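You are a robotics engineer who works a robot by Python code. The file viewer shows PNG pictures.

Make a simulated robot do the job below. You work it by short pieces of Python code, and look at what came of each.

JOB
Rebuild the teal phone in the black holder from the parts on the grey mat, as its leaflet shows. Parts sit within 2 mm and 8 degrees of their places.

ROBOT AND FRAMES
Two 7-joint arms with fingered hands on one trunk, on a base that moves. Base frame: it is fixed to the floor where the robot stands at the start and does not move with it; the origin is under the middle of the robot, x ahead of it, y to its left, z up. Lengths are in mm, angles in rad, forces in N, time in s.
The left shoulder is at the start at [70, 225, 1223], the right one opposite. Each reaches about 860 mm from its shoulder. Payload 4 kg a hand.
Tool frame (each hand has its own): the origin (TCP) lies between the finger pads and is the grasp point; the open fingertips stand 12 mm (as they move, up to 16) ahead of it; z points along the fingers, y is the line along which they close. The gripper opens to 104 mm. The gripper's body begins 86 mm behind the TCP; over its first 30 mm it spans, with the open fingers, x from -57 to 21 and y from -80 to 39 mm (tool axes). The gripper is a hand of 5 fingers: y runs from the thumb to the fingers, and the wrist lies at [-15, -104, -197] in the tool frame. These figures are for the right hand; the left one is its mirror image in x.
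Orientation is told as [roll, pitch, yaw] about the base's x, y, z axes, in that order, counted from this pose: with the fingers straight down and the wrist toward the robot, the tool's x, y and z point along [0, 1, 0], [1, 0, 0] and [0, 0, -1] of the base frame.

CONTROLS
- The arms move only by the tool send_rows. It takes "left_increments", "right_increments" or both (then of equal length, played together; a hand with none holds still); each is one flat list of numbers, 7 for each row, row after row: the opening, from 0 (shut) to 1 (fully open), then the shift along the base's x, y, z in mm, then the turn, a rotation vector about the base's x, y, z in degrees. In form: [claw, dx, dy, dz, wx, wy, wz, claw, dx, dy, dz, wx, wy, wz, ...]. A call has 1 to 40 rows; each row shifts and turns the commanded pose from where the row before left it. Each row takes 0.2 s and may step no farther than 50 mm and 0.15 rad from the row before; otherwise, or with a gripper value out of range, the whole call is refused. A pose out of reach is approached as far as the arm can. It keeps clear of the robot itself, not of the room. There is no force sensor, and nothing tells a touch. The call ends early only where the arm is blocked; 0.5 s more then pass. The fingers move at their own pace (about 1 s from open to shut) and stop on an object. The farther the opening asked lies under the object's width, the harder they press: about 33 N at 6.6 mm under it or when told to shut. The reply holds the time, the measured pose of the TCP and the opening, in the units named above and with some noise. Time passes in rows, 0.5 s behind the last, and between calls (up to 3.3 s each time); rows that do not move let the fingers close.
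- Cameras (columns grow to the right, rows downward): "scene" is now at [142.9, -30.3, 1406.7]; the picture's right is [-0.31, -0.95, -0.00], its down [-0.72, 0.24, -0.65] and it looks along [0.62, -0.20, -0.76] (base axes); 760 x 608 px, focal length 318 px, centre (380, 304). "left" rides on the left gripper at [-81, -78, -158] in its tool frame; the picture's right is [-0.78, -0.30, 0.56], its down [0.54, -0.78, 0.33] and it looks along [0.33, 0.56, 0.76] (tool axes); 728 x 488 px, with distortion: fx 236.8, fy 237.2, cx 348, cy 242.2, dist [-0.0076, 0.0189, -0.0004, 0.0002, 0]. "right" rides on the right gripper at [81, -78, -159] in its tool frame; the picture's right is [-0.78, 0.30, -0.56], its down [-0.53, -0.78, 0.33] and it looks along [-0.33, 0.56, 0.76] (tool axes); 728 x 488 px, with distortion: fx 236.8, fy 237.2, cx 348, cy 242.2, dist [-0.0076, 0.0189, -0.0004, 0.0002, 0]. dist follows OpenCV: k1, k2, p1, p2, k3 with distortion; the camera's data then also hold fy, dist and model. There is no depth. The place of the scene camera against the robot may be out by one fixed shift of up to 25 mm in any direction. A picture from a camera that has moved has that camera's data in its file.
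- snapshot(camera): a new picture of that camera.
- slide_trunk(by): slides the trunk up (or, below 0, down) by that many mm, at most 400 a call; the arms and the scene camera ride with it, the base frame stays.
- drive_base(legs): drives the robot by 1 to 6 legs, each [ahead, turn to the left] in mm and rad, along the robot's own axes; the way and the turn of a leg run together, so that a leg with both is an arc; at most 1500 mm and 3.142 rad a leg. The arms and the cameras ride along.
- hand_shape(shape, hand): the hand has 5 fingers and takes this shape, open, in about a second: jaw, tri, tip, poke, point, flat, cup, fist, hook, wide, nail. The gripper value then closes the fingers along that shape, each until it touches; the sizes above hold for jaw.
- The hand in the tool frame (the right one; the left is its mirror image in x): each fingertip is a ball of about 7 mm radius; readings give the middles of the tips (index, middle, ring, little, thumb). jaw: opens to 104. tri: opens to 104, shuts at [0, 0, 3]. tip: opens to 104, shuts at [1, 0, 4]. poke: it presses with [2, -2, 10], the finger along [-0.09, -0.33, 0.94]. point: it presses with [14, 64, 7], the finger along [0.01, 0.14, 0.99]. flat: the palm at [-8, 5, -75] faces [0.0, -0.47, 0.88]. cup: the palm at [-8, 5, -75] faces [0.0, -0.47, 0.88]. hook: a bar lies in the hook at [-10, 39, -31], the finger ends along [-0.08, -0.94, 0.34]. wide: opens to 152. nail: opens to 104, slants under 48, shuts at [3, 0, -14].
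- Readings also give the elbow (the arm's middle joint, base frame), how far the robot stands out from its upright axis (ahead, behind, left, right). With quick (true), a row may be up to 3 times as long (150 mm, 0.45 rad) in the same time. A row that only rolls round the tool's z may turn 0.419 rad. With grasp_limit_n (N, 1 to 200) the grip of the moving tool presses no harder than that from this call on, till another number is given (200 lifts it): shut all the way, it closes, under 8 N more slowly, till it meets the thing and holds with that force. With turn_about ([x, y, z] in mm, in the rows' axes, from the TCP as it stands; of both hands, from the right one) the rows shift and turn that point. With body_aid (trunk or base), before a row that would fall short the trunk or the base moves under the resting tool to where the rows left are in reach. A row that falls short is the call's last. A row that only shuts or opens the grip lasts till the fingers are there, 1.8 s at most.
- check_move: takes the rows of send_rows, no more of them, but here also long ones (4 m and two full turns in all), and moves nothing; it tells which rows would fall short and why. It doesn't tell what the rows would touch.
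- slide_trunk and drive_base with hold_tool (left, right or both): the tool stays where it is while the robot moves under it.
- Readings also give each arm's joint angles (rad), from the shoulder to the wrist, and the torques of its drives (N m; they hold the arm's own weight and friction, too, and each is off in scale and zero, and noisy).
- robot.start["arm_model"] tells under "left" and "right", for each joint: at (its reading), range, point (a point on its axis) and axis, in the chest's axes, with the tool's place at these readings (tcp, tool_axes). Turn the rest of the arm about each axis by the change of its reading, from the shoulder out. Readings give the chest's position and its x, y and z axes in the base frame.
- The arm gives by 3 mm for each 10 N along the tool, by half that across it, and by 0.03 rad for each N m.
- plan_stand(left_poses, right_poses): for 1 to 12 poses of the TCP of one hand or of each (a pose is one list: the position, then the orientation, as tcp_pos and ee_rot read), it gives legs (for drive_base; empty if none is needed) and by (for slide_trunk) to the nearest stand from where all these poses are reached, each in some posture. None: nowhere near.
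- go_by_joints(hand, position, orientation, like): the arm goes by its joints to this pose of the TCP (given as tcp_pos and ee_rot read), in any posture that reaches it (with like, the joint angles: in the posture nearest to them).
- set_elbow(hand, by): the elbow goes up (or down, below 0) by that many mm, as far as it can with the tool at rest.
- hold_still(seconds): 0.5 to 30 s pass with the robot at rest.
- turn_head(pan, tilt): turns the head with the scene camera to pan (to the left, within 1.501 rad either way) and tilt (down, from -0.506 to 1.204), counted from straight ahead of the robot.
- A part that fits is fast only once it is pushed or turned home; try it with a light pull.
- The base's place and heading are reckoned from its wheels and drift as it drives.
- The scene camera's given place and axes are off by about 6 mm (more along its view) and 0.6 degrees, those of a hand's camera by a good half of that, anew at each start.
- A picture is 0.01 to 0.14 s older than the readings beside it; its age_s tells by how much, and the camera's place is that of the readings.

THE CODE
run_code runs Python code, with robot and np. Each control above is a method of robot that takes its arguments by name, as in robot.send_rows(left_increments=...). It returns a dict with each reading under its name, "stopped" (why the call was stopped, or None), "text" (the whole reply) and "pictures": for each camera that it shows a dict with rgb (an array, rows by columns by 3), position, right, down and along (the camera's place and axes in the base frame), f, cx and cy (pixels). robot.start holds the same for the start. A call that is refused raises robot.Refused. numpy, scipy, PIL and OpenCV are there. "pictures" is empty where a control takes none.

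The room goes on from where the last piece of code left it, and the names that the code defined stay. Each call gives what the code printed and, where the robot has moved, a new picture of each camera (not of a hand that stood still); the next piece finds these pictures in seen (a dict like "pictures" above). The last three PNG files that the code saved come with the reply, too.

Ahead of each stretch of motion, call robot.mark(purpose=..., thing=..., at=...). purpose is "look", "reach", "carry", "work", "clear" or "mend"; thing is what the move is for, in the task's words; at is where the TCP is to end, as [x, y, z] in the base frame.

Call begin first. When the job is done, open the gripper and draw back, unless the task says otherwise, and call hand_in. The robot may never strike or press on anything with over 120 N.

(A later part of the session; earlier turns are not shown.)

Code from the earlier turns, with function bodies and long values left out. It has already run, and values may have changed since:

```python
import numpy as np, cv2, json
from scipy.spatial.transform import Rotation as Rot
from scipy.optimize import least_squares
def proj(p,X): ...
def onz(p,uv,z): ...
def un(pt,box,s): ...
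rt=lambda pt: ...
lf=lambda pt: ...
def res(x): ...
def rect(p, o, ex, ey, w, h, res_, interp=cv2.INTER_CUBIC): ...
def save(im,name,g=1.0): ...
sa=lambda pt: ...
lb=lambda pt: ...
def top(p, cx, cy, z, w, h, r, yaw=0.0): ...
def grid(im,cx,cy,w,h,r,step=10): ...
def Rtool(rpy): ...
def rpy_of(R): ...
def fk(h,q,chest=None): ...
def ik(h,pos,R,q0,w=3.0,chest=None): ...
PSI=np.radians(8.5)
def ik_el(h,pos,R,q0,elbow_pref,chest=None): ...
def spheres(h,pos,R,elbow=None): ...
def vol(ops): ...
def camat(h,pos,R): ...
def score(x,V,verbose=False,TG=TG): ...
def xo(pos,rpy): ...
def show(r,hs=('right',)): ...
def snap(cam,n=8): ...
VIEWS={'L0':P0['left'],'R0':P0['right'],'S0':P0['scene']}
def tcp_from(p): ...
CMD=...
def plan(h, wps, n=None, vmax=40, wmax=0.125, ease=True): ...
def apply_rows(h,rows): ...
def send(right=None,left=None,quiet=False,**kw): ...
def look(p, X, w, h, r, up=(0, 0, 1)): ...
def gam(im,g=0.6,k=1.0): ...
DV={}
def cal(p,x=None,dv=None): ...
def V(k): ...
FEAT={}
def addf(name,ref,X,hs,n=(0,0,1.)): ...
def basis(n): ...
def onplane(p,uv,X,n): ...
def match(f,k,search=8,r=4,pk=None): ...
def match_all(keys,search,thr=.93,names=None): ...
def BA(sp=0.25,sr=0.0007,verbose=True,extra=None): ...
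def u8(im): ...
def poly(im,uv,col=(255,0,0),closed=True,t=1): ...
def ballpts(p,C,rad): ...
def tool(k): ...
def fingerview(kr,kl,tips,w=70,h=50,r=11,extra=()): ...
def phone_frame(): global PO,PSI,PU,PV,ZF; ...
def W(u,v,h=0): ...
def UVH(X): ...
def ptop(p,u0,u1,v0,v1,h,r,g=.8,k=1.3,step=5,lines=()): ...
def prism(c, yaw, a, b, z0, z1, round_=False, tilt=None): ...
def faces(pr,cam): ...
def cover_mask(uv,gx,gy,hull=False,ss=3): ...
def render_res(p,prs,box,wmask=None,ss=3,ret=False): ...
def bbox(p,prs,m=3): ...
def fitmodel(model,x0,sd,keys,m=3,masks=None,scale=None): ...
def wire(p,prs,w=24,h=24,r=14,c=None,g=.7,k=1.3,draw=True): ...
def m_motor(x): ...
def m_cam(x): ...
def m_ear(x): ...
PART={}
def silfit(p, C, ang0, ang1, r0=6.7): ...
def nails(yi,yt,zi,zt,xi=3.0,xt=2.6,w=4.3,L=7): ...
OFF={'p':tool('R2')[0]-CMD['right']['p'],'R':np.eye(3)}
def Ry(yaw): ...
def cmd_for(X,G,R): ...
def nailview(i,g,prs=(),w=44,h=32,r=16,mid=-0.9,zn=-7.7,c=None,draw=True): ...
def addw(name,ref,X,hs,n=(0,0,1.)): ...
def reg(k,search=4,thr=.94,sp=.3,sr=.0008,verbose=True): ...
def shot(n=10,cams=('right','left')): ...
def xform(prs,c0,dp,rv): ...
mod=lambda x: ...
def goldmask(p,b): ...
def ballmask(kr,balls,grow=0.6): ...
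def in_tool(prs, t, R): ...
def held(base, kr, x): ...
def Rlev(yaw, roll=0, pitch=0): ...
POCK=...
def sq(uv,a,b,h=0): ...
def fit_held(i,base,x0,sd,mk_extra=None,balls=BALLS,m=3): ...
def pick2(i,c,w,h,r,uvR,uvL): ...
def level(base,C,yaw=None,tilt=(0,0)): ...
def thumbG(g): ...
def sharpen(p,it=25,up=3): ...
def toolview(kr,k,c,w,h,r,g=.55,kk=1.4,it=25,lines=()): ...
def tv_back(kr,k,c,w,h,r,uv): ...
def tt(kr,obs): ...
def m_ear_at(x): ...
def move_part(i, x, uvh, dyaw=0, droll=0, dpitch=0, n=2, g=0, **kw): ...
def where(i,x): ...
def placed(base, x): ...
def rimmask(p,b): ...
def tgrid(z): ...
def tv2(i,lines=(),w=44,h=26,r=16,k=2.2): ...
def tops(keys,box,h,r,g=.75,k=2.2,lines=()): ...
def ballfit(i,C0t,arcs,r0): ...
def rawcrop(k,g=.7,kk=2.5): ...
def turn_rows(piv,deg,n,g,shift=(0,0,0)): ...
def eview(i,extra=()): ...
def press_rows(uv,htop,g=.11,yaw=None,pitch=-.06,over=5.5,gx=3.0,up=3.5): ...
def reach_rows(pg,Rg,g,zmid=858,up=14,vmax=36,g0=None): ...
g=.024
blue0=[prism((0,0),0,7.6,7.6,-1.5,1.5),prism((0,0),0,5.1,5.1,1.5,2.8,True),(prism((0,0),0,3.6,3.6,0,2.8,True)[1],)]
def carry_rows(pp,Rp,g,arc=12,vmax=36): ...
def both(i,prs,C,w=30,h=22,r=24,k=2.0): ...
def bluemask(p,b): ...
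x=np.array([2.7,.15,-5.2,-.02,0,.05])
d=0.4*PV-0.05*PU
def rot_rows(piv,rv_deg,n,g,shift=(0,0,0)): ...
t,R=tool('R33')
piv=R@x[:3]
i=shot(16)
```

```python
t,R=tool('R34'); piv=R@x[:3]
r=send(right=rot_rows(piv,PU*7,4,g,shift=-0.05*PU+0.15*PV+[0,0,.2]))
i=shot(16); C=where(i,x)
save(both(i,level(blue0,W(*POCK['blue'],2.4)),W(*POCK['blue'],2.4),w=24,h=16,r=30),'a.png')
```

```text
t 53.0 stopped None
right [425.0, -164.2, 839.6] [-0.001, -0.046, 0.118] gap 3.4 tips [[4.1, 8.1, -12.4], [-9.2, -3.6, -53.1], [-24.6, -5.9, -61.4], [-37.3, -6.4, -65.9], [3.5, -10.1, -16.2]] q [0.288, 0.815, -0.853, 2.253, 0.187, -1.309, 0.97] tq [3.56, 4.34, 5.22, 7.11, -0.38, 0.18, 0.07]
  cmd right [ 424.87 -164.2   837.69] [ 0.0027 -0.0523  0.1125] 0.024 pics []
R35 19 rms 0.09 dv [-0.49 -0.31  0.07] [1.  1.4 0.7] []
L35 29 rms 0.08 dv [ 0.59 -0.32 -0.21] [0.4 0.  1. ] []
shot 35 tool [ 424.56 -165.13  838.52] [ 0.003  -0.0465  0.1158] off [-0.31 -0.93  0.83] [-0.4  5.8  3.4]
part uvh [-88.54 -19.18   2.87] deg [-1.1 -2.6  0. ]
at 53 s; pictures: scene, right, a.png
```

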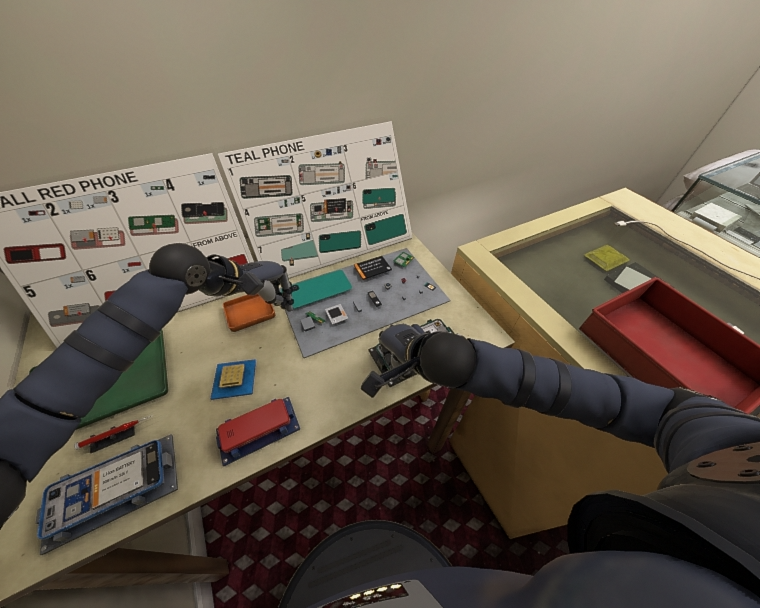

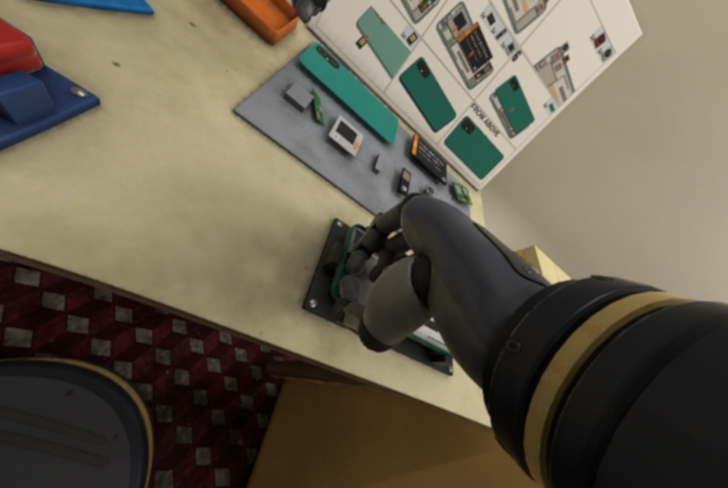

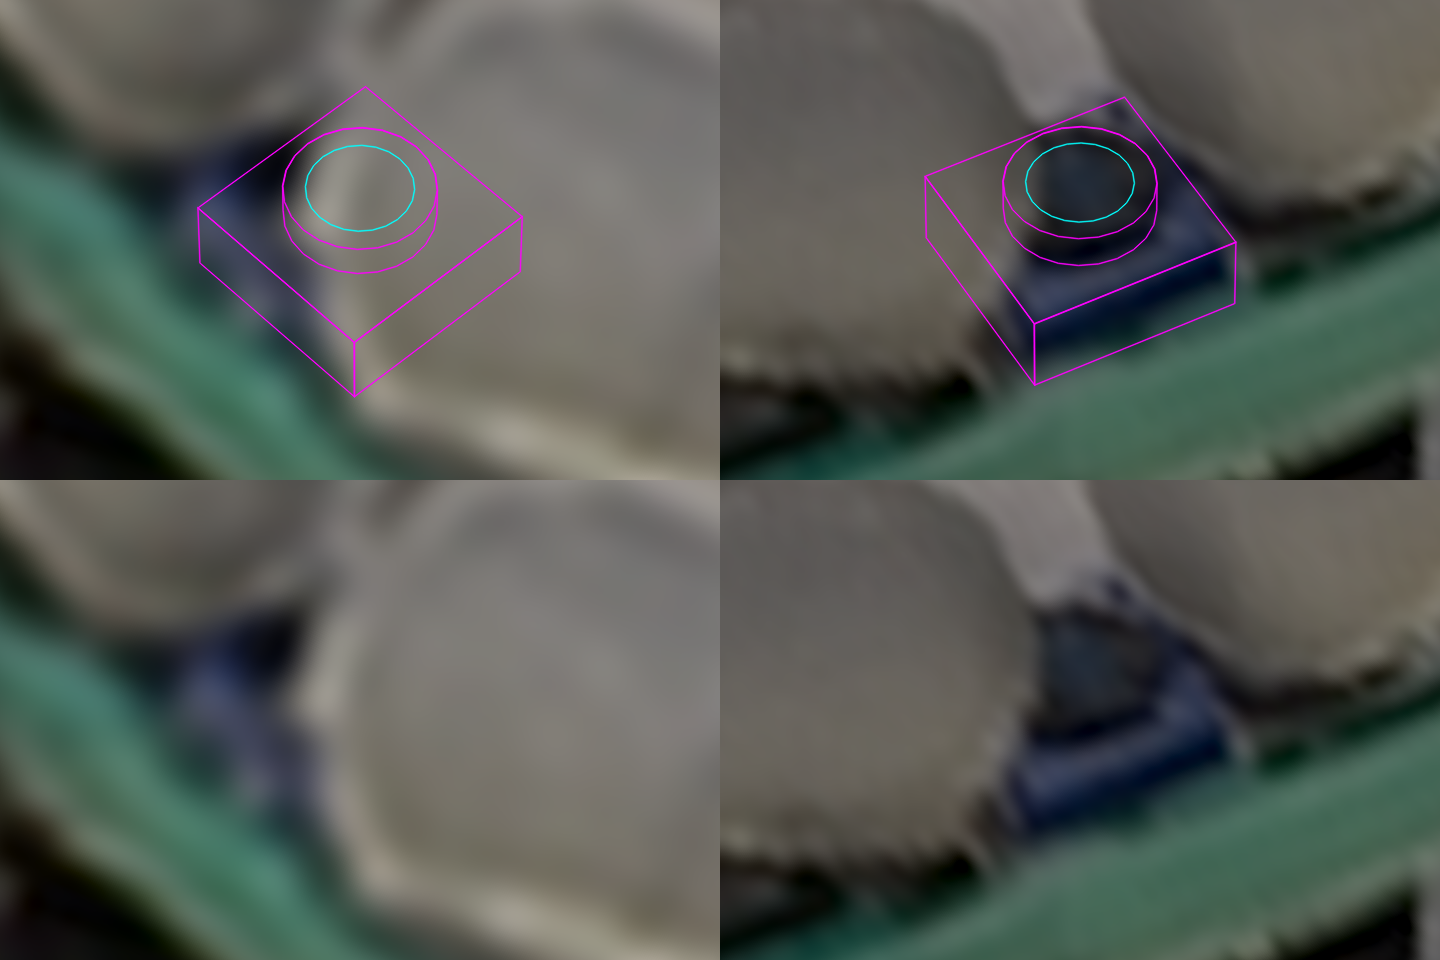

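```python
r=send(right=[[g,0,0,.7,0,0,0],[.085,0,0,0,0,0,0]])
i=shot(16)
save(both(i,level(blue0,W(*POCK['blue'],2.4)),W(*POCK['blue'],2.4),w=24,h=16,r=30),'a.png')
```

```text
t 54.1 stopped None
right [425.0, -164.1, 839.3] [0.001, -0.044, 0.118] gap 8.1 tips [[2.7, 11.0, -13.8], [-9.2, -3.6, -53.1], [-24.6, -5.9, -61.4], [-37.3, -6.4, -65.9], [4.0, -11.0, -17.0]] q [0.288, 0.815, -0.853, 2.251, 0.187, -1.311, 0.97] tq [3.59, 4.71, 5.47, 7.61, -0.36, 0.01, -0.03]
  cmd right [ 424.87 -164.2   838.39] [ 0.0027 -0.0523  0.1125] 0.085 pics []
R36 19 rms 0.16 dv [-0.88 -0.29 -0.15] [ 0.2 -1.   0.9] [('matFR', [-0.4, 0.6])]
L36 29 rms 0.08 dv [ 0.58 -0.41 -0.13] [0.5 0.1 1. ] []
shot 36 tool [ 424.66 -165.12  838.3 ] [ 0.0013 -0.0472  0.1152] off [-0.21 -0.92 -0.09] [-2.   4.9  2.7]
at 54 s; pictures: scene, right, a.png
```

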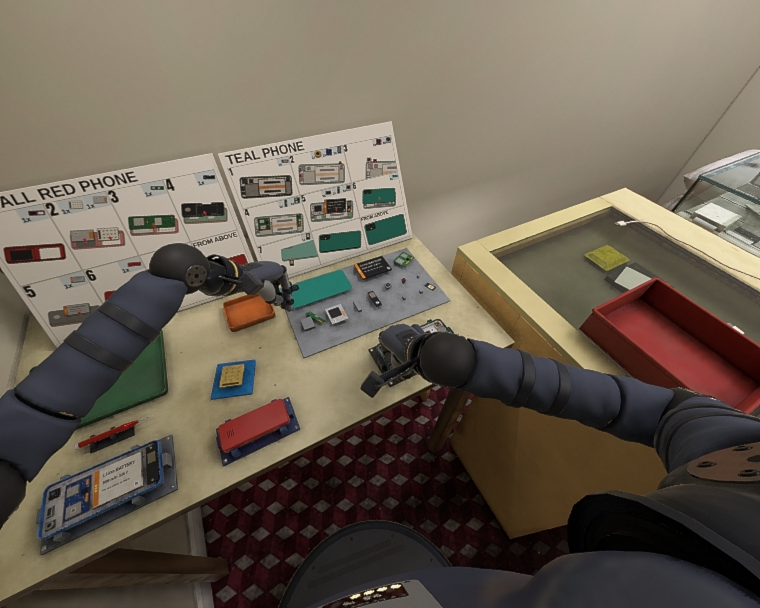

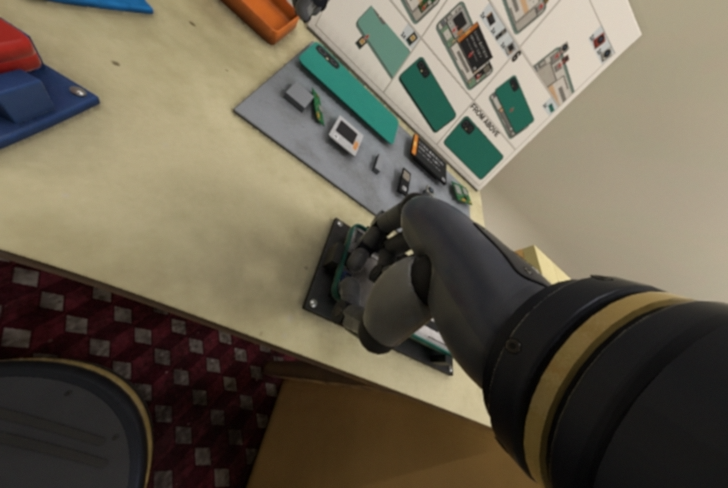

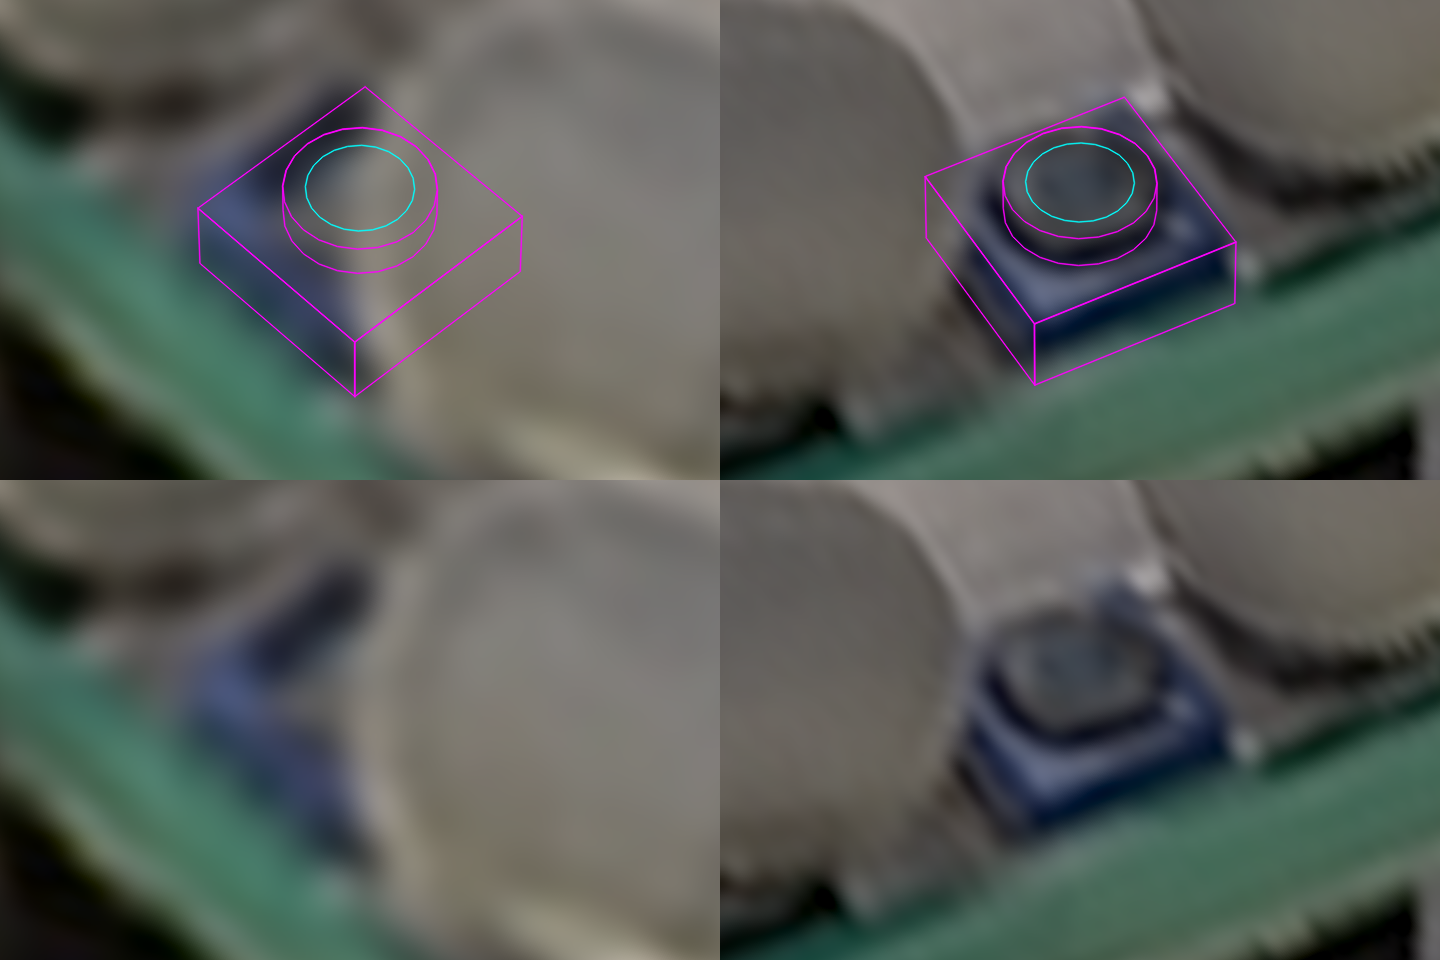

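```python
OFF['p']=np.array([-.3,-.8,-.6])
rows,pt=press_rows(POCK['blue'],5.2,g=.12,yaw=PSI-.04,pitch=-.04,gx=2.8,up=3,over=5.6)
robot.mark(purpose='work',thing='press the front camera home',at=[float(v) for v in (pt-[0,0,5.6]).round()])
rows=np.vstack([[.12,0,0,1.2,0,0,0],rows]); rows[1,3]-=1.2; print(rows.round(1))
r=send(right=rows)
i=shot(8)
save(tops(['L%d'%i],(-101,-70,-32,5),4.3,12,lines=[(sq(POCK['blue'],5,5,4.3),(255,0,255))]),'a.png')
```

```text
[[ 0.1  0.   0.   1.2  0.   0.   0. ]
 [ 0.1  0.5  0.1  4.3  0.   0.   0. ]
 [ 0.1  4.   0.5  0.9 -0.1  0.3  0.4]
 [ 0.1  6.6  0.9  0.  -0.1  0.3  0.3]
 [ 0.1  0.   0.  -2.9  0.   0.   0. ]
 [ 0.1  0.   0.  -2.9  0.   0.   0. ]
 [ 0.1  0.   0.  -2.9  0.   0.   0. ]]
t 56.0 stopped None
right [436.5, -162.9, 840.2] [0.001, -0.045, 0.125] gap 12.8 tips [[3.0, 14.2, -12.7], [-8.1, -4.3, -48.2], [-24.0, -7.2, -56.8], [-36.1, -8.1, -61.5], [2.0, -13.4, -15.4]] q [0.328, 0.806, -0.866, 2.217, 0.216, -1.297, 0.955] tq [3.55, 4.44, 4.62, 5.68, -0.2, -0.06, -0.07]
  cmd right [ 435.89 -162.71  836.22] [-0.     -0.04    0.1249] 0.12 pics []
R37 19 rms 0.18 dv [-1.47  0.12 -0.66] [ 0.4 -1.4 -0. ] [('batQR', [0.6, 0.6])]
L37 27 rms 0.06 dv [ 0.48 -0.33  0.02] [0.5 0.3 0.9] []
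shot 37 tool [ 436.01 -163.71  838.86] [ 0.0028 -0.0458  0.1247] off [ 0.12 -1.    2.64] [ 3.5 -5.5 -0. ]
at 56 s; pictures: scene, right, a.png
```

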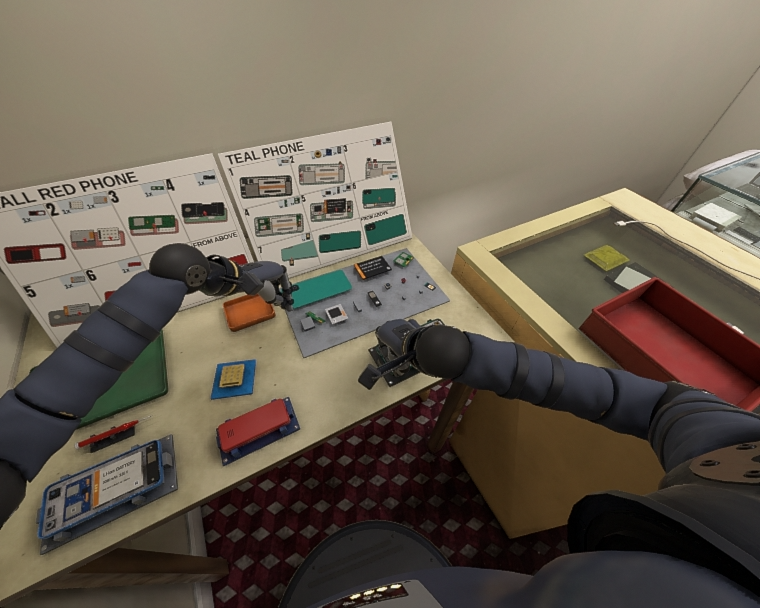

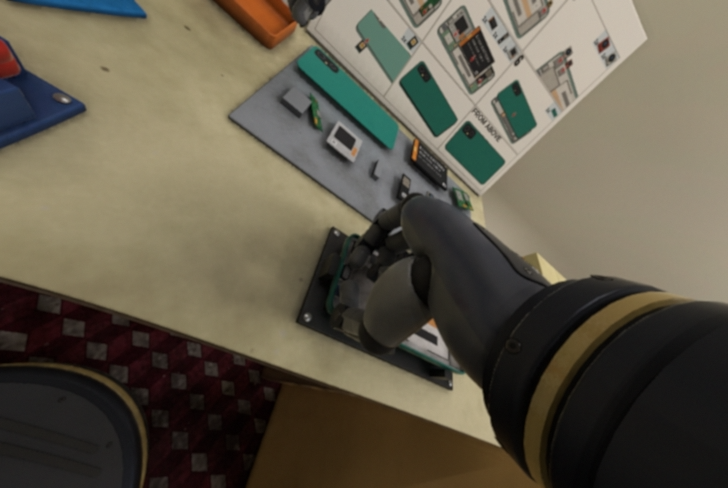

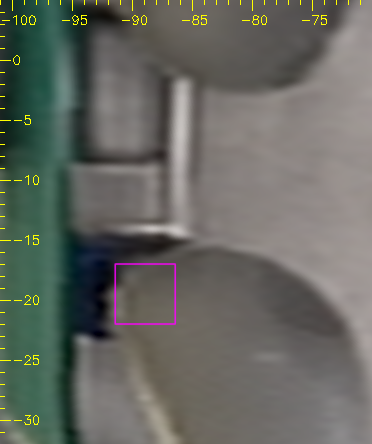

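```python
OFF['p']=np.array([-.1,0.1,-1.1]); GN=np.array([2.9,0.7,-5.4])
Rg=Rlev(PSI-np.radians(3),0,np.radians(-5)); pg=cmd_for([*PART['red'][:2],830.85],GN,Rg)
robot.mark(purpose='reach',thing='red camera',at=[float(v) for v in pg.round()])
r=send(right=reach_rows(pg,Rg,.12,up=16))
i=shot(14); t,R=tool('R%d'%i); print('red bottom in tool',(R.T@(np.r_[PART['red'][:2],830.0]-t)).round(2))
save(nailview(i,17.3,m_cam(PART['red'])[1:],mid=.7,zn=-5.4,w=36,h=22,r=20),'a.png')
Cb=W(*POCK['blue'],2.4)
save(np.hstack([wire(sharpen(V(k),4),level(blue0,Cb),20,14,24,Cb,.7,kk) for k,kk in(('L36',2),('L%d'%i,1.4))]),'b.png')
```

```text
t 59.2 stopped None
right [648.4, -277.4, 826.3] [-0.004, -0.083, 0.11] gap 12.9 tips [[3.0, 14.2, -12.7], [-8.1, -4.3, -48.2], [-24.8, -7.4, -55.2], [-36.1, -8.1, -61.5], [2.2, -13.8, -13.5]] q [0.677, 0.702, -0.787, 1.422, 0.628, -0.892, 0.45] tq [8.39, 4.52, 8.27, 7.0, -0.3, 0.56, 0.03]
  cmd right [ 647.83 -276.34  826.51] [-0.     -0.0873  0.1125] 0.12 pics []
R38 8 rms 0.07 dv [-0.27  0.58 -0.62] [ 0.8  0.2 -0. ] []
L38 26 rms 0.15 dv [ 0.26  0.45 -0.85] [-1.2 -0.1  0.9] [('s2L', [-0.7, -0.0])]
shot 38 tool [ 647.96 -277.    825.29] [-0.0009 -0.0832  0.1089] off [ 0.12 -0.65 -1.22] [-1.3  3.9 -3.7]
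red bottom in tool [ 3.67  0.47 -4.69]
at 59 s; pictures: scene, right, a.png, b.png
```

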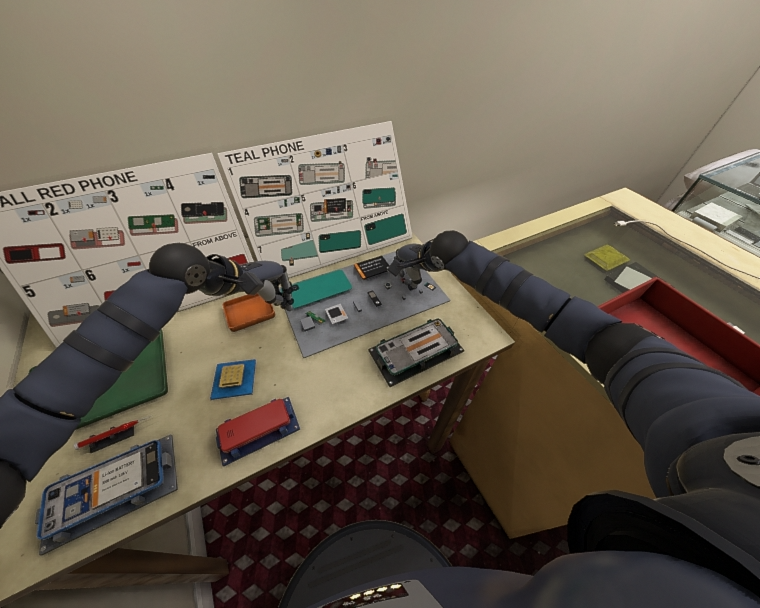

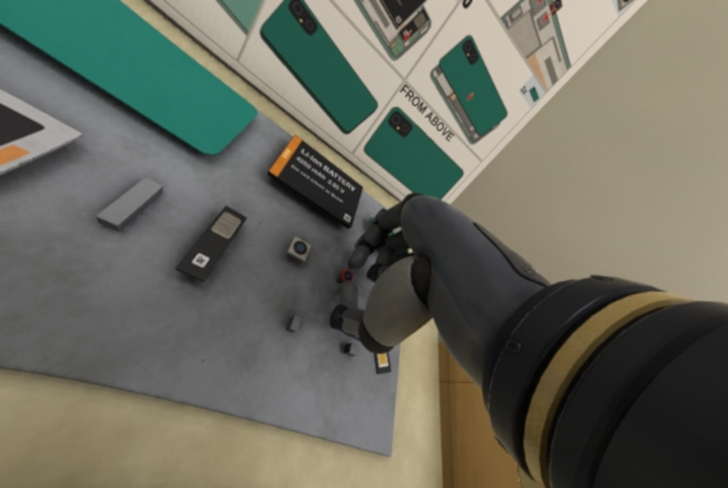

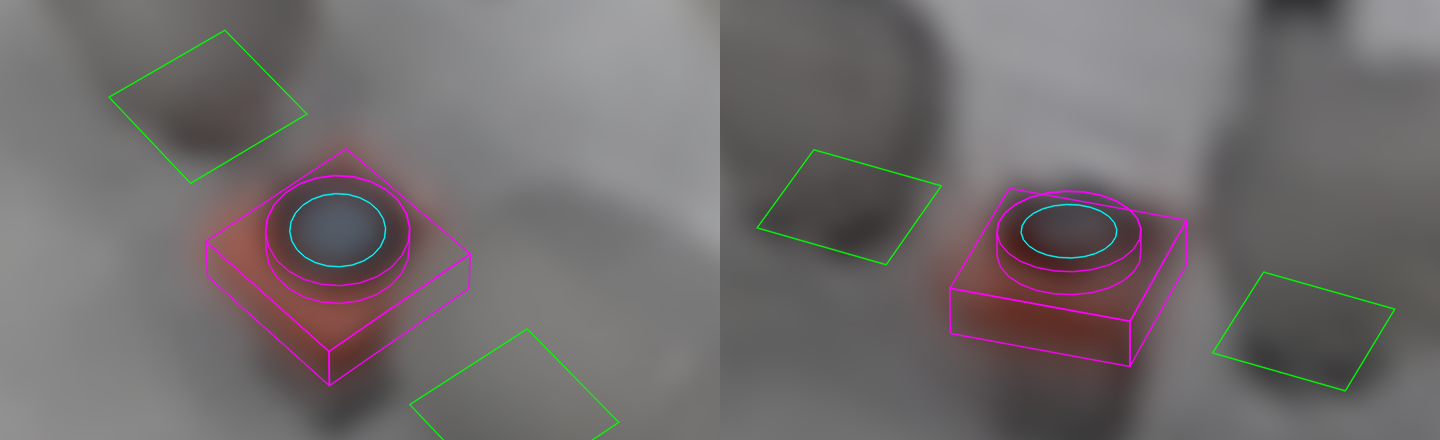

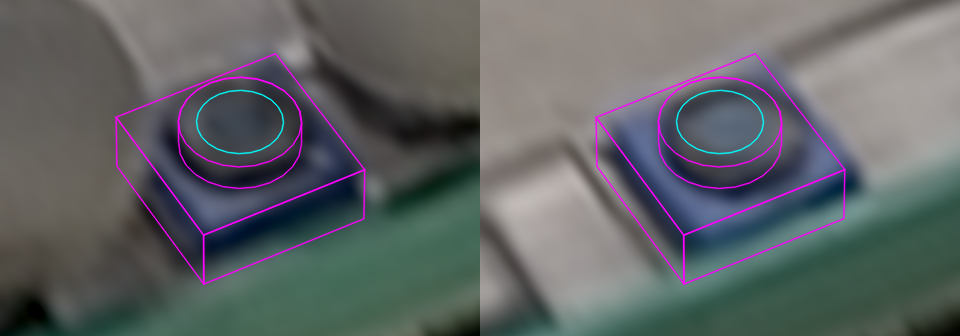

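```python
r=send(right=[[.086,0,0.4,.4,0,0,0],[.086,0,0,0,0,0,0],[.086,0,0,0,0,0,0],[.04,0,0,0,0,0,0]],grasp_limit_n=3); g=.04
i=shot(14); t,R=tool('R%d'%i); print('red centre in tool',(R.T@(np.r_[PART['red'][:2],831.3]-t)).round(2))
save(both(i,m_cam(PART['red'])[1:],np.r_[PART['red'][:2],832],w=30,h=17,r=24),'a.png')
```

```text
t 60.9 stopped None
right [647.4, -275.8, 827.4] [-0.004, -0.084, 0.11] gap 7.1 tips [[2.3, 10.0, -14.0], [-7.4, -4.0, -50.8], [-24.7, -6.6, -58.9], [-36.0, -8.0, -64.7], [1.6, -11.5, -15.9]] q [0.679, 0.7, -0.789, 1.422, 0.627, -0.892, 0.452] tq [8.52, 4.53, 8.47, 7.04, -0.18, 0.47, 0.03]
  cmd right [ 647.83 -275.94  826.91] [-0.     -0.0873  0.1125] 0.04 pics []
R39 8 rms 0.08 dv [-0.6   0.42 -1.86] [ 1.1  0.7 -1.5] []
L39 25 rms 0.14 dv [ 0.26  0.38 -0.84] [-1.1 -0.1  0.9] [('s2L', [-0.7, -0.0])]
shot 39 tool [ 648.33 -275.91  825.43] [-0.0007 -0.0832  0.1091] off [ 0.5   0.03 -1.48] [-1.2  3.9 -3.5]
red centre in tool [ 2.63  0.07 -5.89]
at 61 s; pictures: scene, right, a.png
```

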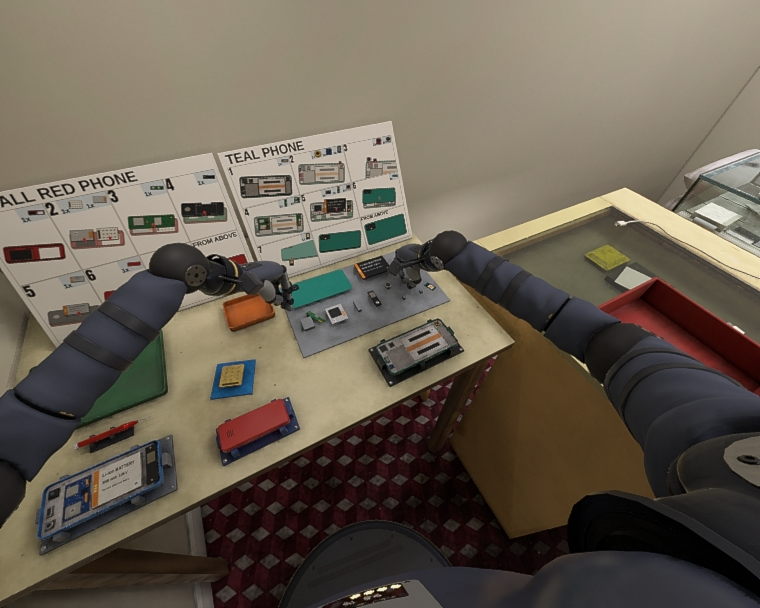

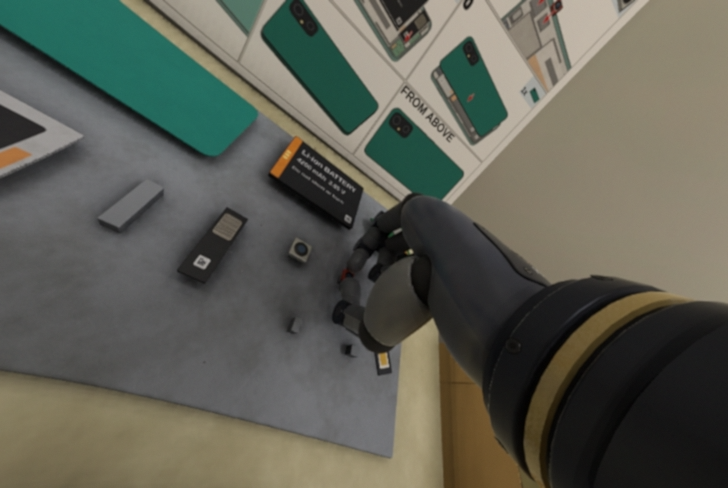

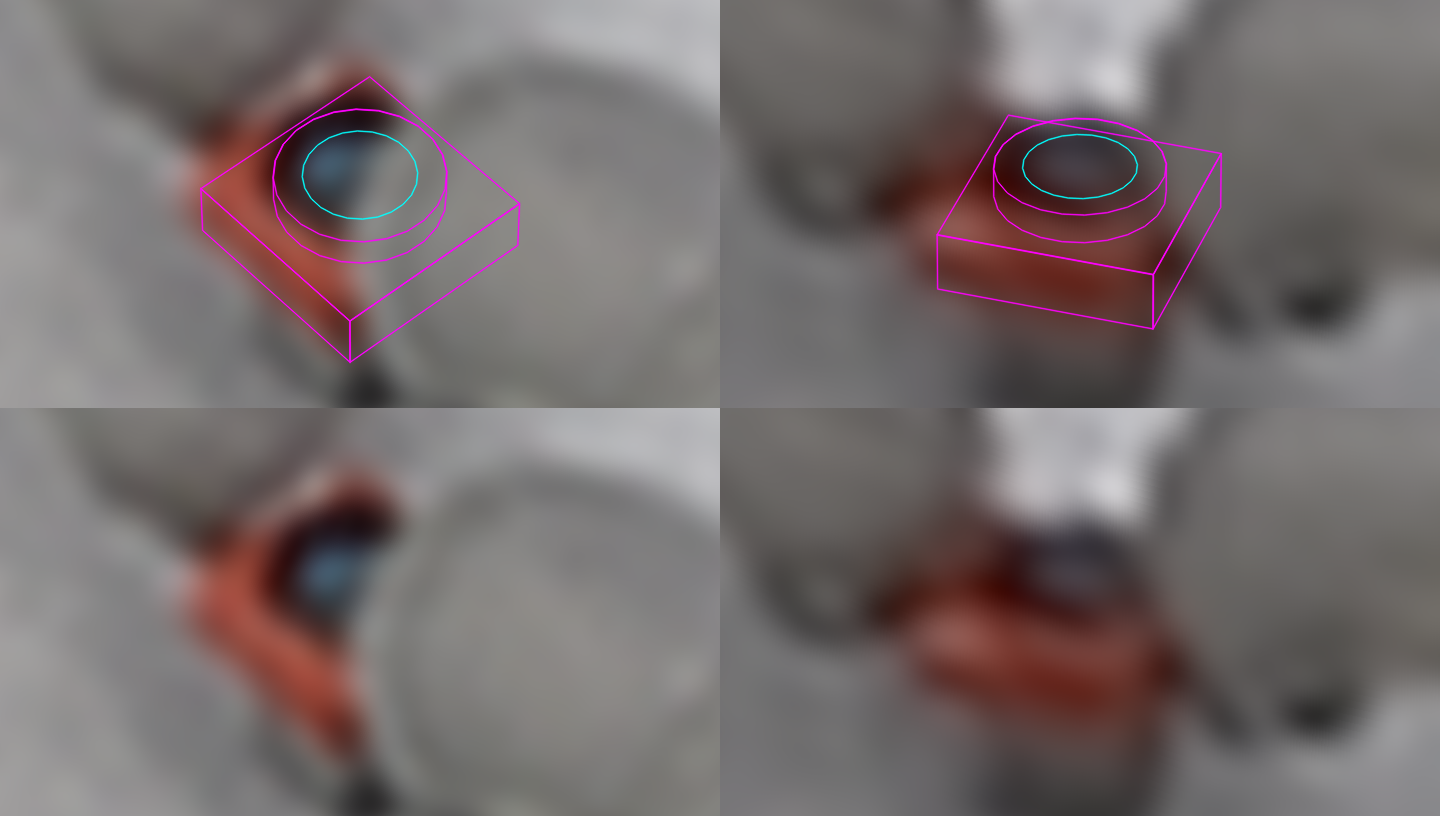

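```python
red0=[prism((0,0),0,9.6,9.6,-1.4,1.4),prism((0,0),0,7.2,7.2,1.4,2.6,True),(prism((0,0),0,4.4,4.4,0,2.6,True)[1],)]
Gr=np.array([2.7,0.6,-5.6]); OFF['p']=np.array([-.4,-.7,-.5])
pp=cmd_for(W(*POCK['red'],7.5),Gr,CMD['right']['R'])
robot.mark(purpose='carry',thing='red camera',at=[float(v) for v in (pp-[0,0,5]).round()])
r=send(right=[[g,0,0,6,0,0,0],[g,0,0,8,0,0,0],[g,0,0,8,0,0,0]])
assert r['right_finger_gap']>5.5
r=send(right=carry_rows(pp,CMD['right']['R'],g))
i=shot(24)
BALLS=[(3.0,11,-12.3,6.2),(2.2,-10.5,-14,7.7),(1.5,-16,-15,7.7),(3.5,17,-13.5,6.2)]
def redmask(p,b):
    I=p['rgb'][b[1]:b[3],b[0]:b[2]]; g=((I[...,0]-I[...,1])>12).astype(np.uint8)
    if g.sum()<3: return np.ones(g.shape)
    h=np.zeros_like(g); cv2.fillConvexPoly(h,cv2.convexHull(cv2.findNonZero(g)),1)
    return cv2.dilate(h,np.ones((3,3),np.uint8)).astype(float)
x,C=fit_held(i,red0,[*Gr,0,.08,.05],[1,1,.3,.1,.1,.3],redmask,balls=BALLS,m=2)
pk=[(np.array(sq(POCK['red'],10.5,10.5,1.5)),)]
save(both(i,held(red0,'R%d'%i,x)+pk,C-[0,0,1.5],w=28,h=20,r=25),'a.png')
```

```text
t 61.9 stopped None
right [648.9, -275.9, 849.7] [-0.004, -0.084, 0.11] gap 7.1 tips [[2.3, 10.0, -14.0], [-7.8, -3.7, -53.3], [-24.6, -6.3, -59.3], [-36.9, -6.9, -65.6], [1.6, -11.5, -15.9]] q [0.698, 0.719, -0.777, 1.47, 0.644, -0.944, 0.456] tq [8.22, 5.12, 8.94, 6.89, -0.32, 0.44, 0.04]
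  cmd right [ 647.83 -275.94  848.91] [-0.     -0.0873  0.1125] 0.04 pics []
t 64.3 stopped None
right [471.5, -181.9, 844.3] [-0.004, -0.084, 0.11] gap 7.0 tips [[2.3, 10.0, -14.0], [-7.8, -3.7, -53.3], [-24.6, -6.3, -59.3], [-36.9, -6.9, -65.6], [1.6, -11.5, -15.9]] q [0.354, 0.815, -0.813, 2.147, 0.25, -1.232, 0.915] tq [4.8, 4.49, 7.14, 8.58, -0.51, 0.16, -0.06]
  cmd right [ 471.7  -181.69  843.23] [-0.     -0.0873  0.1125] 0.04 pics []
R40 20 rms 0.11 dv [-1.29  0.65 -0.82] [ 0.9 -1.5  0.1] []
L40 26 rms 0.06 dv [ 0.27  0.51 -0.73] [-0.9  0.1  0.7] []
shot 40 tool [ 470.98 -182.49  843.34] [-0.0022 -0.0838  0.1082] off [-0.71 -0.8   0.11] [-2.6  3.2 -4.5]
in tool [ 2.85  0.41 -5.9  -0.07  0.03  0.12] err 2.4 uvh [-63.97  23.8    8.38] tilt deg (about v, about left, yaw) [-4.5 -3.   3.7]
at 64 s; pictures: scene, right, a.png
```

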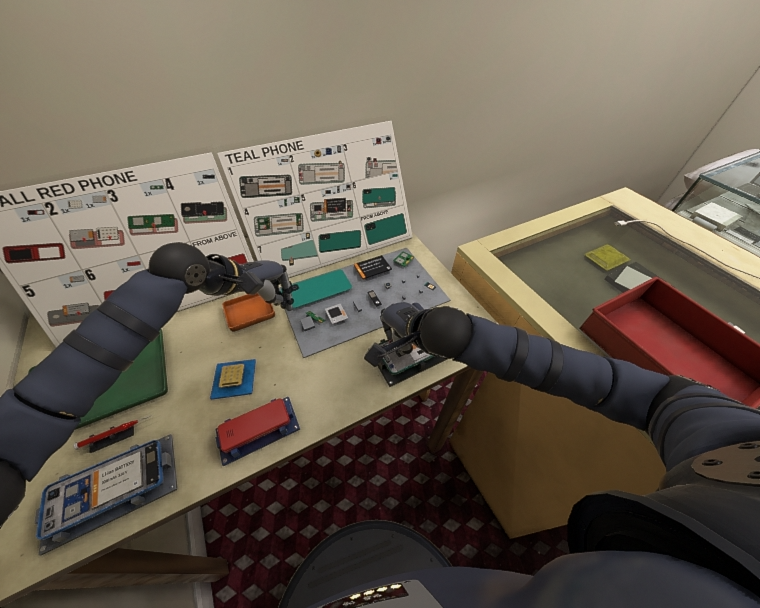

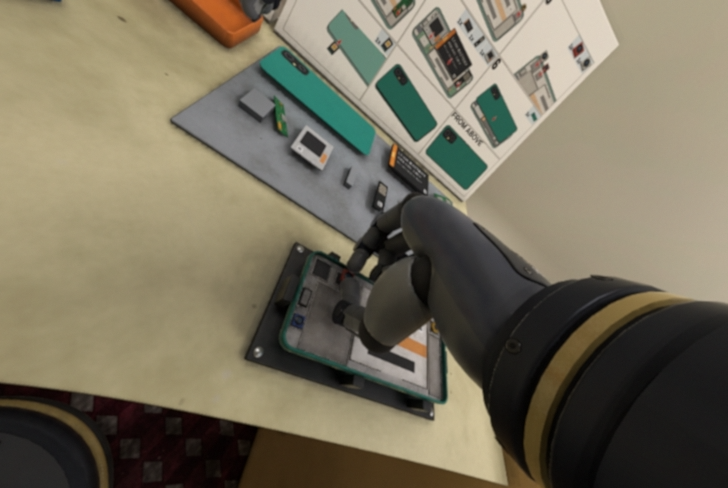

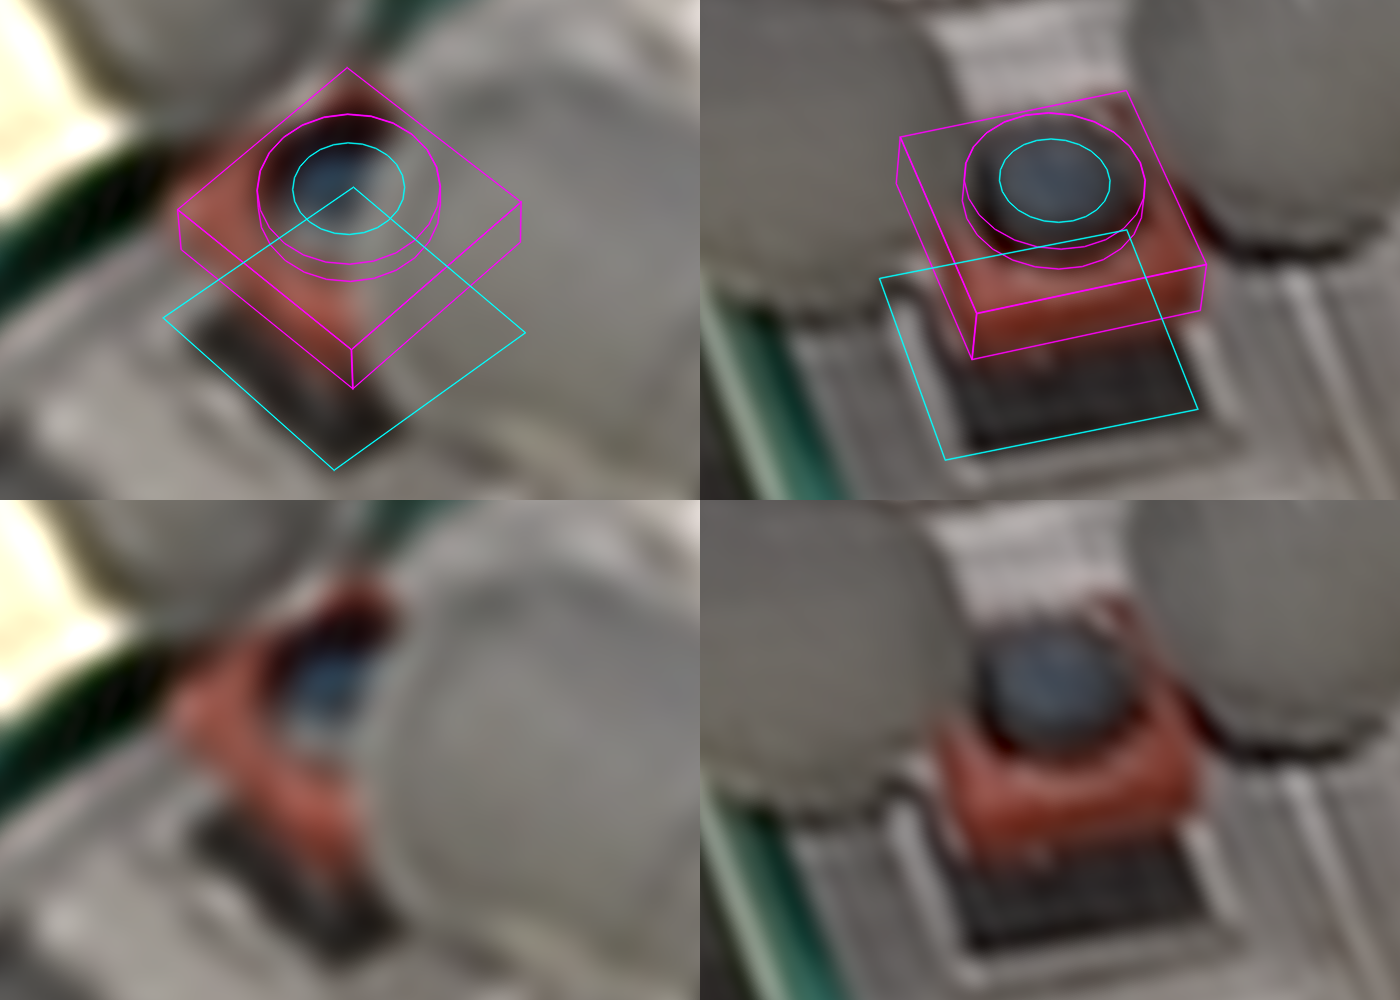

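```python
def shift_between(ka,kb,X,hs,n=(0,0,1.),search=3):
    X=np.array(X,float); f=dict(ref=ka,X=X,hs=hs,n=np.array(n,float),obs={ka:proj(V(ka),X)[0]})
    m=match(f,kb,search)
    if m is None: return None
    d=np.array([-m[2][1],-m[2][0],0]); return np.array([d@PU,d@PV]).round(2),round(m[1],3)
PP={'s1L':((-26,17,0),7),'s2L':((-26,-17,0),7),'s1R':((26,17,0),7),'s2R':((26,-17,0),7),'silverpk':((-83,24.3,0),10),'redpk':((-64,24.3,0),8),'mainNR':((-44,-33,0),6),'cornerFL':((-93,34,4),7),'cornerNL':((-93,-34,4),7),'holderscrew':((-107,41,-17),6),'tab':((-102,0,0),12)}
for a,b in(('L1','L11'),('L1','L25'),('L1','L27'),('L1','L38'),('L1','L39'),('L1','L40')):
    print(a,b,{k:(lambda s:None if s is None or s[1]<.93 else s[0].tolist())(shift_between(a,b,W(*v[0]),v[1])) for k,v in PP.items()})
```

```text
L1 L11 {'s1L': [0.13, -0.02], 's2L': [0.11, 0.05], 's1R': [0.15, -0.05], 's2R': [0.07, 0.02], 'silverpk': [0.35, -0.14], 'redpk': [0.38, -0.0], 'mainNR': [-0.16, 0.07], 'cornerFL': [0.13, 0.06], 'cornerNL': None, 'holderscrew': [-0.14, 0.0], 'tab': [0.11, 0.08]}
L1 L25 {'s1L': [-0.2, -0.06], 's2L': [-0.09, -0.08], 's1R': [-0.15, 0.05], 's2R': [-0.06, 0.02], 'silverpk': [-0.09, -0.35], 'redpk': [-0.02, -0.13], 'mainNR': [-0.17, -0.16], 'cornerFL': [-0.47, -0.41], 'cornerNL': None, 'holderscrew': [0.14, -0.14], 'tab': [-0.17, 0.0]}
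L1 L27 {'s1L': [-0.19, -0.08], 's2L': [-0.09, -0.08], 's1R': [-0.13, 0.05], 's2R': [-0.06, 0.02], 'silverpk': [-0.09, -0.35], 'redpk': [-0.02, -0.15], 'mainNR': [-0.16, -0.14], 'cornerFL': [-0.36, -0.3], 'cornerNL': None, 'holderscrew': [0.15, -0.07], 'tab': [-0.17, -0.05]}
L1 L38 {'s1L': [-0.39, -0.31], 's2L': [-0.06, -0.29], 's1R': [-0.29, 0.03], 's2R': [-0.06, 0.02], 'silverpk': [-0.25, -0.85], 'redpk': [-0.11, -0.53], 'mainNR': [-0.02, -0.39], 'cornerFL': [-0.59, -0.88], 'cornerNL': None, 'holderscrew': [0.1, -0.08], 'tab': [-0.21, -0.02]}
L1 L39 {'s1L': [-0.39, -0.3], 's2L': [-0.07, -0.28], 's1R': [-0.3, 0.04], 's2R': [-0.05, 0.02], 'silverpk': [-0.23, -0.85], 'redpk': [-0.11, -0.52], 'mainNR': [0.03, -0.39], 'cornerFL': [-0.59, -0.88], 'cornerNL': None, 'holderscrew': [0.09, -0.08], 'tab': [-0.21, -0.01]}
L1 L40 {'s1L': None, 's2L': None, 's1R': None, 's2R': None, 'silverpk': None, 'redpk': None, 'mainNR': None, 'cornerFL': [-1.22, -0.78], 'cornerNL': None, 'holderscrew': [0.07, -0.13], 'tab': [-0.76, 0.15]}
at 64 s; pictures: none, as the robot has not moved
```

```python
PO0,PSI0,PU0,PV0=PO.copy(),PSI,PU.copy(),PV.copy()
PHF=['pQR','s1L','s1R','s2L','s2R']
for n in PHF: FEAT[n]['static']=False; FEAT[n]['X0']=FEAT[n]['X'].copy()
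FEAT['matFR']['static']=False
PH=np.zeros(3); PHOF={}
def set_phone(q):
    global PH,PO,PSI,PU,PV
    PH=np.array(q,float); PSI=PSI0+PH[2]; PO=PO0+PU0*PH[0]+PV0*PH[1]
    PU=np.array([np.sin(PSI),-np.cos(PSI),0]); PV=np.array([np.cos(PSI),np.sin(PSI),0])
def hp_img(p,q,h=3.5,r=3,box=(-100,68,-41,41)):
    a=PSI0+q[2]; U=np.array([np.sin(a),-np.cos(a),0]); Vv=np.array([np.cos(a),np.sin(a),0]); O=PO0+PU0*q[0]+PV0*q[1]
    I=np.log(np.maximum(rect(p,O+U*box[0]+Vv*box[3]+[0,0,h],U,-Vv,box[1]-box[0],box[3]-box[2],r),0)+12)
    return cv2.GaussianBlur(I,(0,0),.45*r)-cv2.GaussianBlur(I,(0,0),1.6*r)
uu,vv=np.meshgrid(-100+(np.arange(504)+.5)/3,41-(np.arange(246)+.5)/3)
def rrect(u,v,u0,u1,v0,v1,rad):
    du=np.abs(u-(u0+u1)/2)-((u1-u0)/2-rad); dv=np.abs(v-(v0+v1)/2)-((v1-v0)/2-rad)
    return np.hypot(np.maximum(du,0),np.maximum(dv,0))+np.minimum(np.maximum(du,dv),0)-rad
PMASK=rrect(uu,vv,-96.5,63.5,-37.5,37.5,8)<0.3
def track_phone(k,ref,verbose=True):
    A=hp_img(V(ref),PHOF[ref]); q=PH.copy(); q0=PH.copy(); G=lambda a:cv2.GaussianBlur(a,(0,0),7)
    for it in range(6):
        B=hp_img(V(k),q); cc=G((A*B).sum(2))/np.sqrt(G((A*A).sum(2))*G((B*B).sum(2))+1e-9)
        w=PMASK*np.clip((cc-(.6 if it<2 else .85))/.1,0,1); gain=np.clip(G((A*B).sum(2))/(G((A*A).sum(2))+1e-9),.3,3)
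        gv,gu=np.gradient((B+A*gain[...,None])/2,axis=(0,1)); gu=gu*3; gv=-gv*3
        J=np.stack([gu,gv,-gu*vv[...,None]+gv*uu[...,None]],-1)*w[...,None,None]; e=(A*gain[...,None]-B)*w[...,None]
        J=J.reshape(-1,3); e=e.ravel(); Pw=np.diag([.3,.3,.3*80**2])
        H=J.T@J; q=q+np.linalg.solve(H+Pw,J.T@e+Pw@(q0-q))
    PHOF[k]=q; set_phone(q)
    if verbose: print('phone',k,q[:2].round(2),'deg',np.degrees(q[2]).round(2),'v at u=-85: %.2f'%(q[1]-85*q[2]),'info',np.diag(H)[:2].round(),'area',int(w.sum()/9))
    return q
def reg(k,search=4,thr=.94,sp=.8,sr=.0012,verbose=True,phone=None):
    p0=VIEWS[k]; DV.pop(k,None); O=[]; phone=(p0['cam']=='right') if phone is None else phone
    for n,f in FEAT.items():
        ph=n in PHF and phone
        if not(f['static'] or ph) or len(f['obs'])<2: continue
        m=match(f,k,search)
        if m is not None and m[1]>thr:
            X=f['X']
            if ph: d=f['X0']-PO0; X=W(d@PU0,d@PV0,d[2])
            O.append((n,X,m[0]))
    if not O: print(k,'no features'); return
    X=np.array([o[1] for o in O]); U=np.array([o[2] for o in O])
    def f(d):
        e=(proj(cal(p0,None,d),X)-U)/.12; s=np.sqrt(1+(e**2).sum(1,keepdims=True)/4)
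        return np.r_[(e/np.sqrt(s)).ravel(),d[:3]/sp,d[3:]/sr]
    s=least_squares(f,np.zeros(6),x_scale=[1,1,1,.003,.003,.003]); DV[k]=s.x; e=proj(V(k),X)-U
    if verbose: print(k,len(O),'rms',np.sqrt((e**2).mean()).round(2),[(o[0],x.round(1).tolist()) for o,x in zip(O,e) if np.abs(x).max()>.5])
# fixed marks near the phone for the left camera (same viewpoint as L1)
def addL(name,uv,z,hs):
    X=onz(V('L1'),uv,z)[0]; FEAT[name]=dict(ref='L1',X=X,hs=hs,n=np.array([0,0,1.]),obs={'L1':np.array(uv,float),'L1b':None},q={},static=True,only='left')
s45=lambda p:un(p,(400,0),4.5)
addL('hs1',s45((667,965)),824.5,7); addL('hs2',s45((1392,988)),824.5,6); addL('spot1',s45((1077,1065)),820,5); addL('spot2',(503,456),820,5); addL('spot3',(375,396),820,5); addL('matNLc',(470,338),821.5,8); addL('matNRc',s45((538,341)),821.5,10); addL('spot4',s45((747,201)),820,8)
_match=match
def match(f,k,search=8,r=4,pk=None):
    if f.get('only') and VIEWS[k]['cam']!=f['only']: return None
    return _match(f,k,search,r,pk)
PHOF['L1']=np.zeros(3)
for k in('L11','L25','L38','L40'): reg(k); track_phone(k,'L1')
track_phone('L40','L38')
reg('R40'); t,R=tool('R40'); OFF['p']=t-CMD['right']['p']
x,C=fit_held(40,red0,x,[1,1,.3,.1,.1,.3],redmask,balls=BALLS,m=2)
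pk=[(np.array(sq(POCK['red'],10.5,10.5,1.5)),)]
save(both(40,held(red0,'R40',x)+pk,C-[0,0,1.5],w=28,h=20,r=25)[:500],'a.png')
```

```text
L11 29 rms 0.06 []
phone L11 [ 0.37 -0.03] deg -0.05 v at u=-85: 0.04 info [ 611. 3017.] area 8260
L25 31 rms 0.08 []
phone L25 [-0.32  0.01] deg 0.13 v at u=-85: -0.19 info [ 759. 3046.] area 8870
L38 28 rms 0.08 []
phone L38 [-0.3  -0.14] deg 0.39 v at u=-85: -0.71 info [ 679. 2870.] area 8861
L40 32 rms 0.09 []
phone L40 [-0.36 -0.08] deg 0.41 v at u=-85: -0.69 info [ 41. 876.] area 1468
phone L40 [-0.3  -0.09] deg 0.41 v at u=-85: -0.70 info [ 235. 1198.] area 2138
R40 20 rms 0.11 []
in tool [ 2.92  0.47 -6.16 -0.11  0.01  0.14] err 2.3 uvh [-63.57  24.5    8.52] tilt deg (about v, about left, yaw) [-6.6 -4.1  4.2]
at 64 s; pictures: a.png
```

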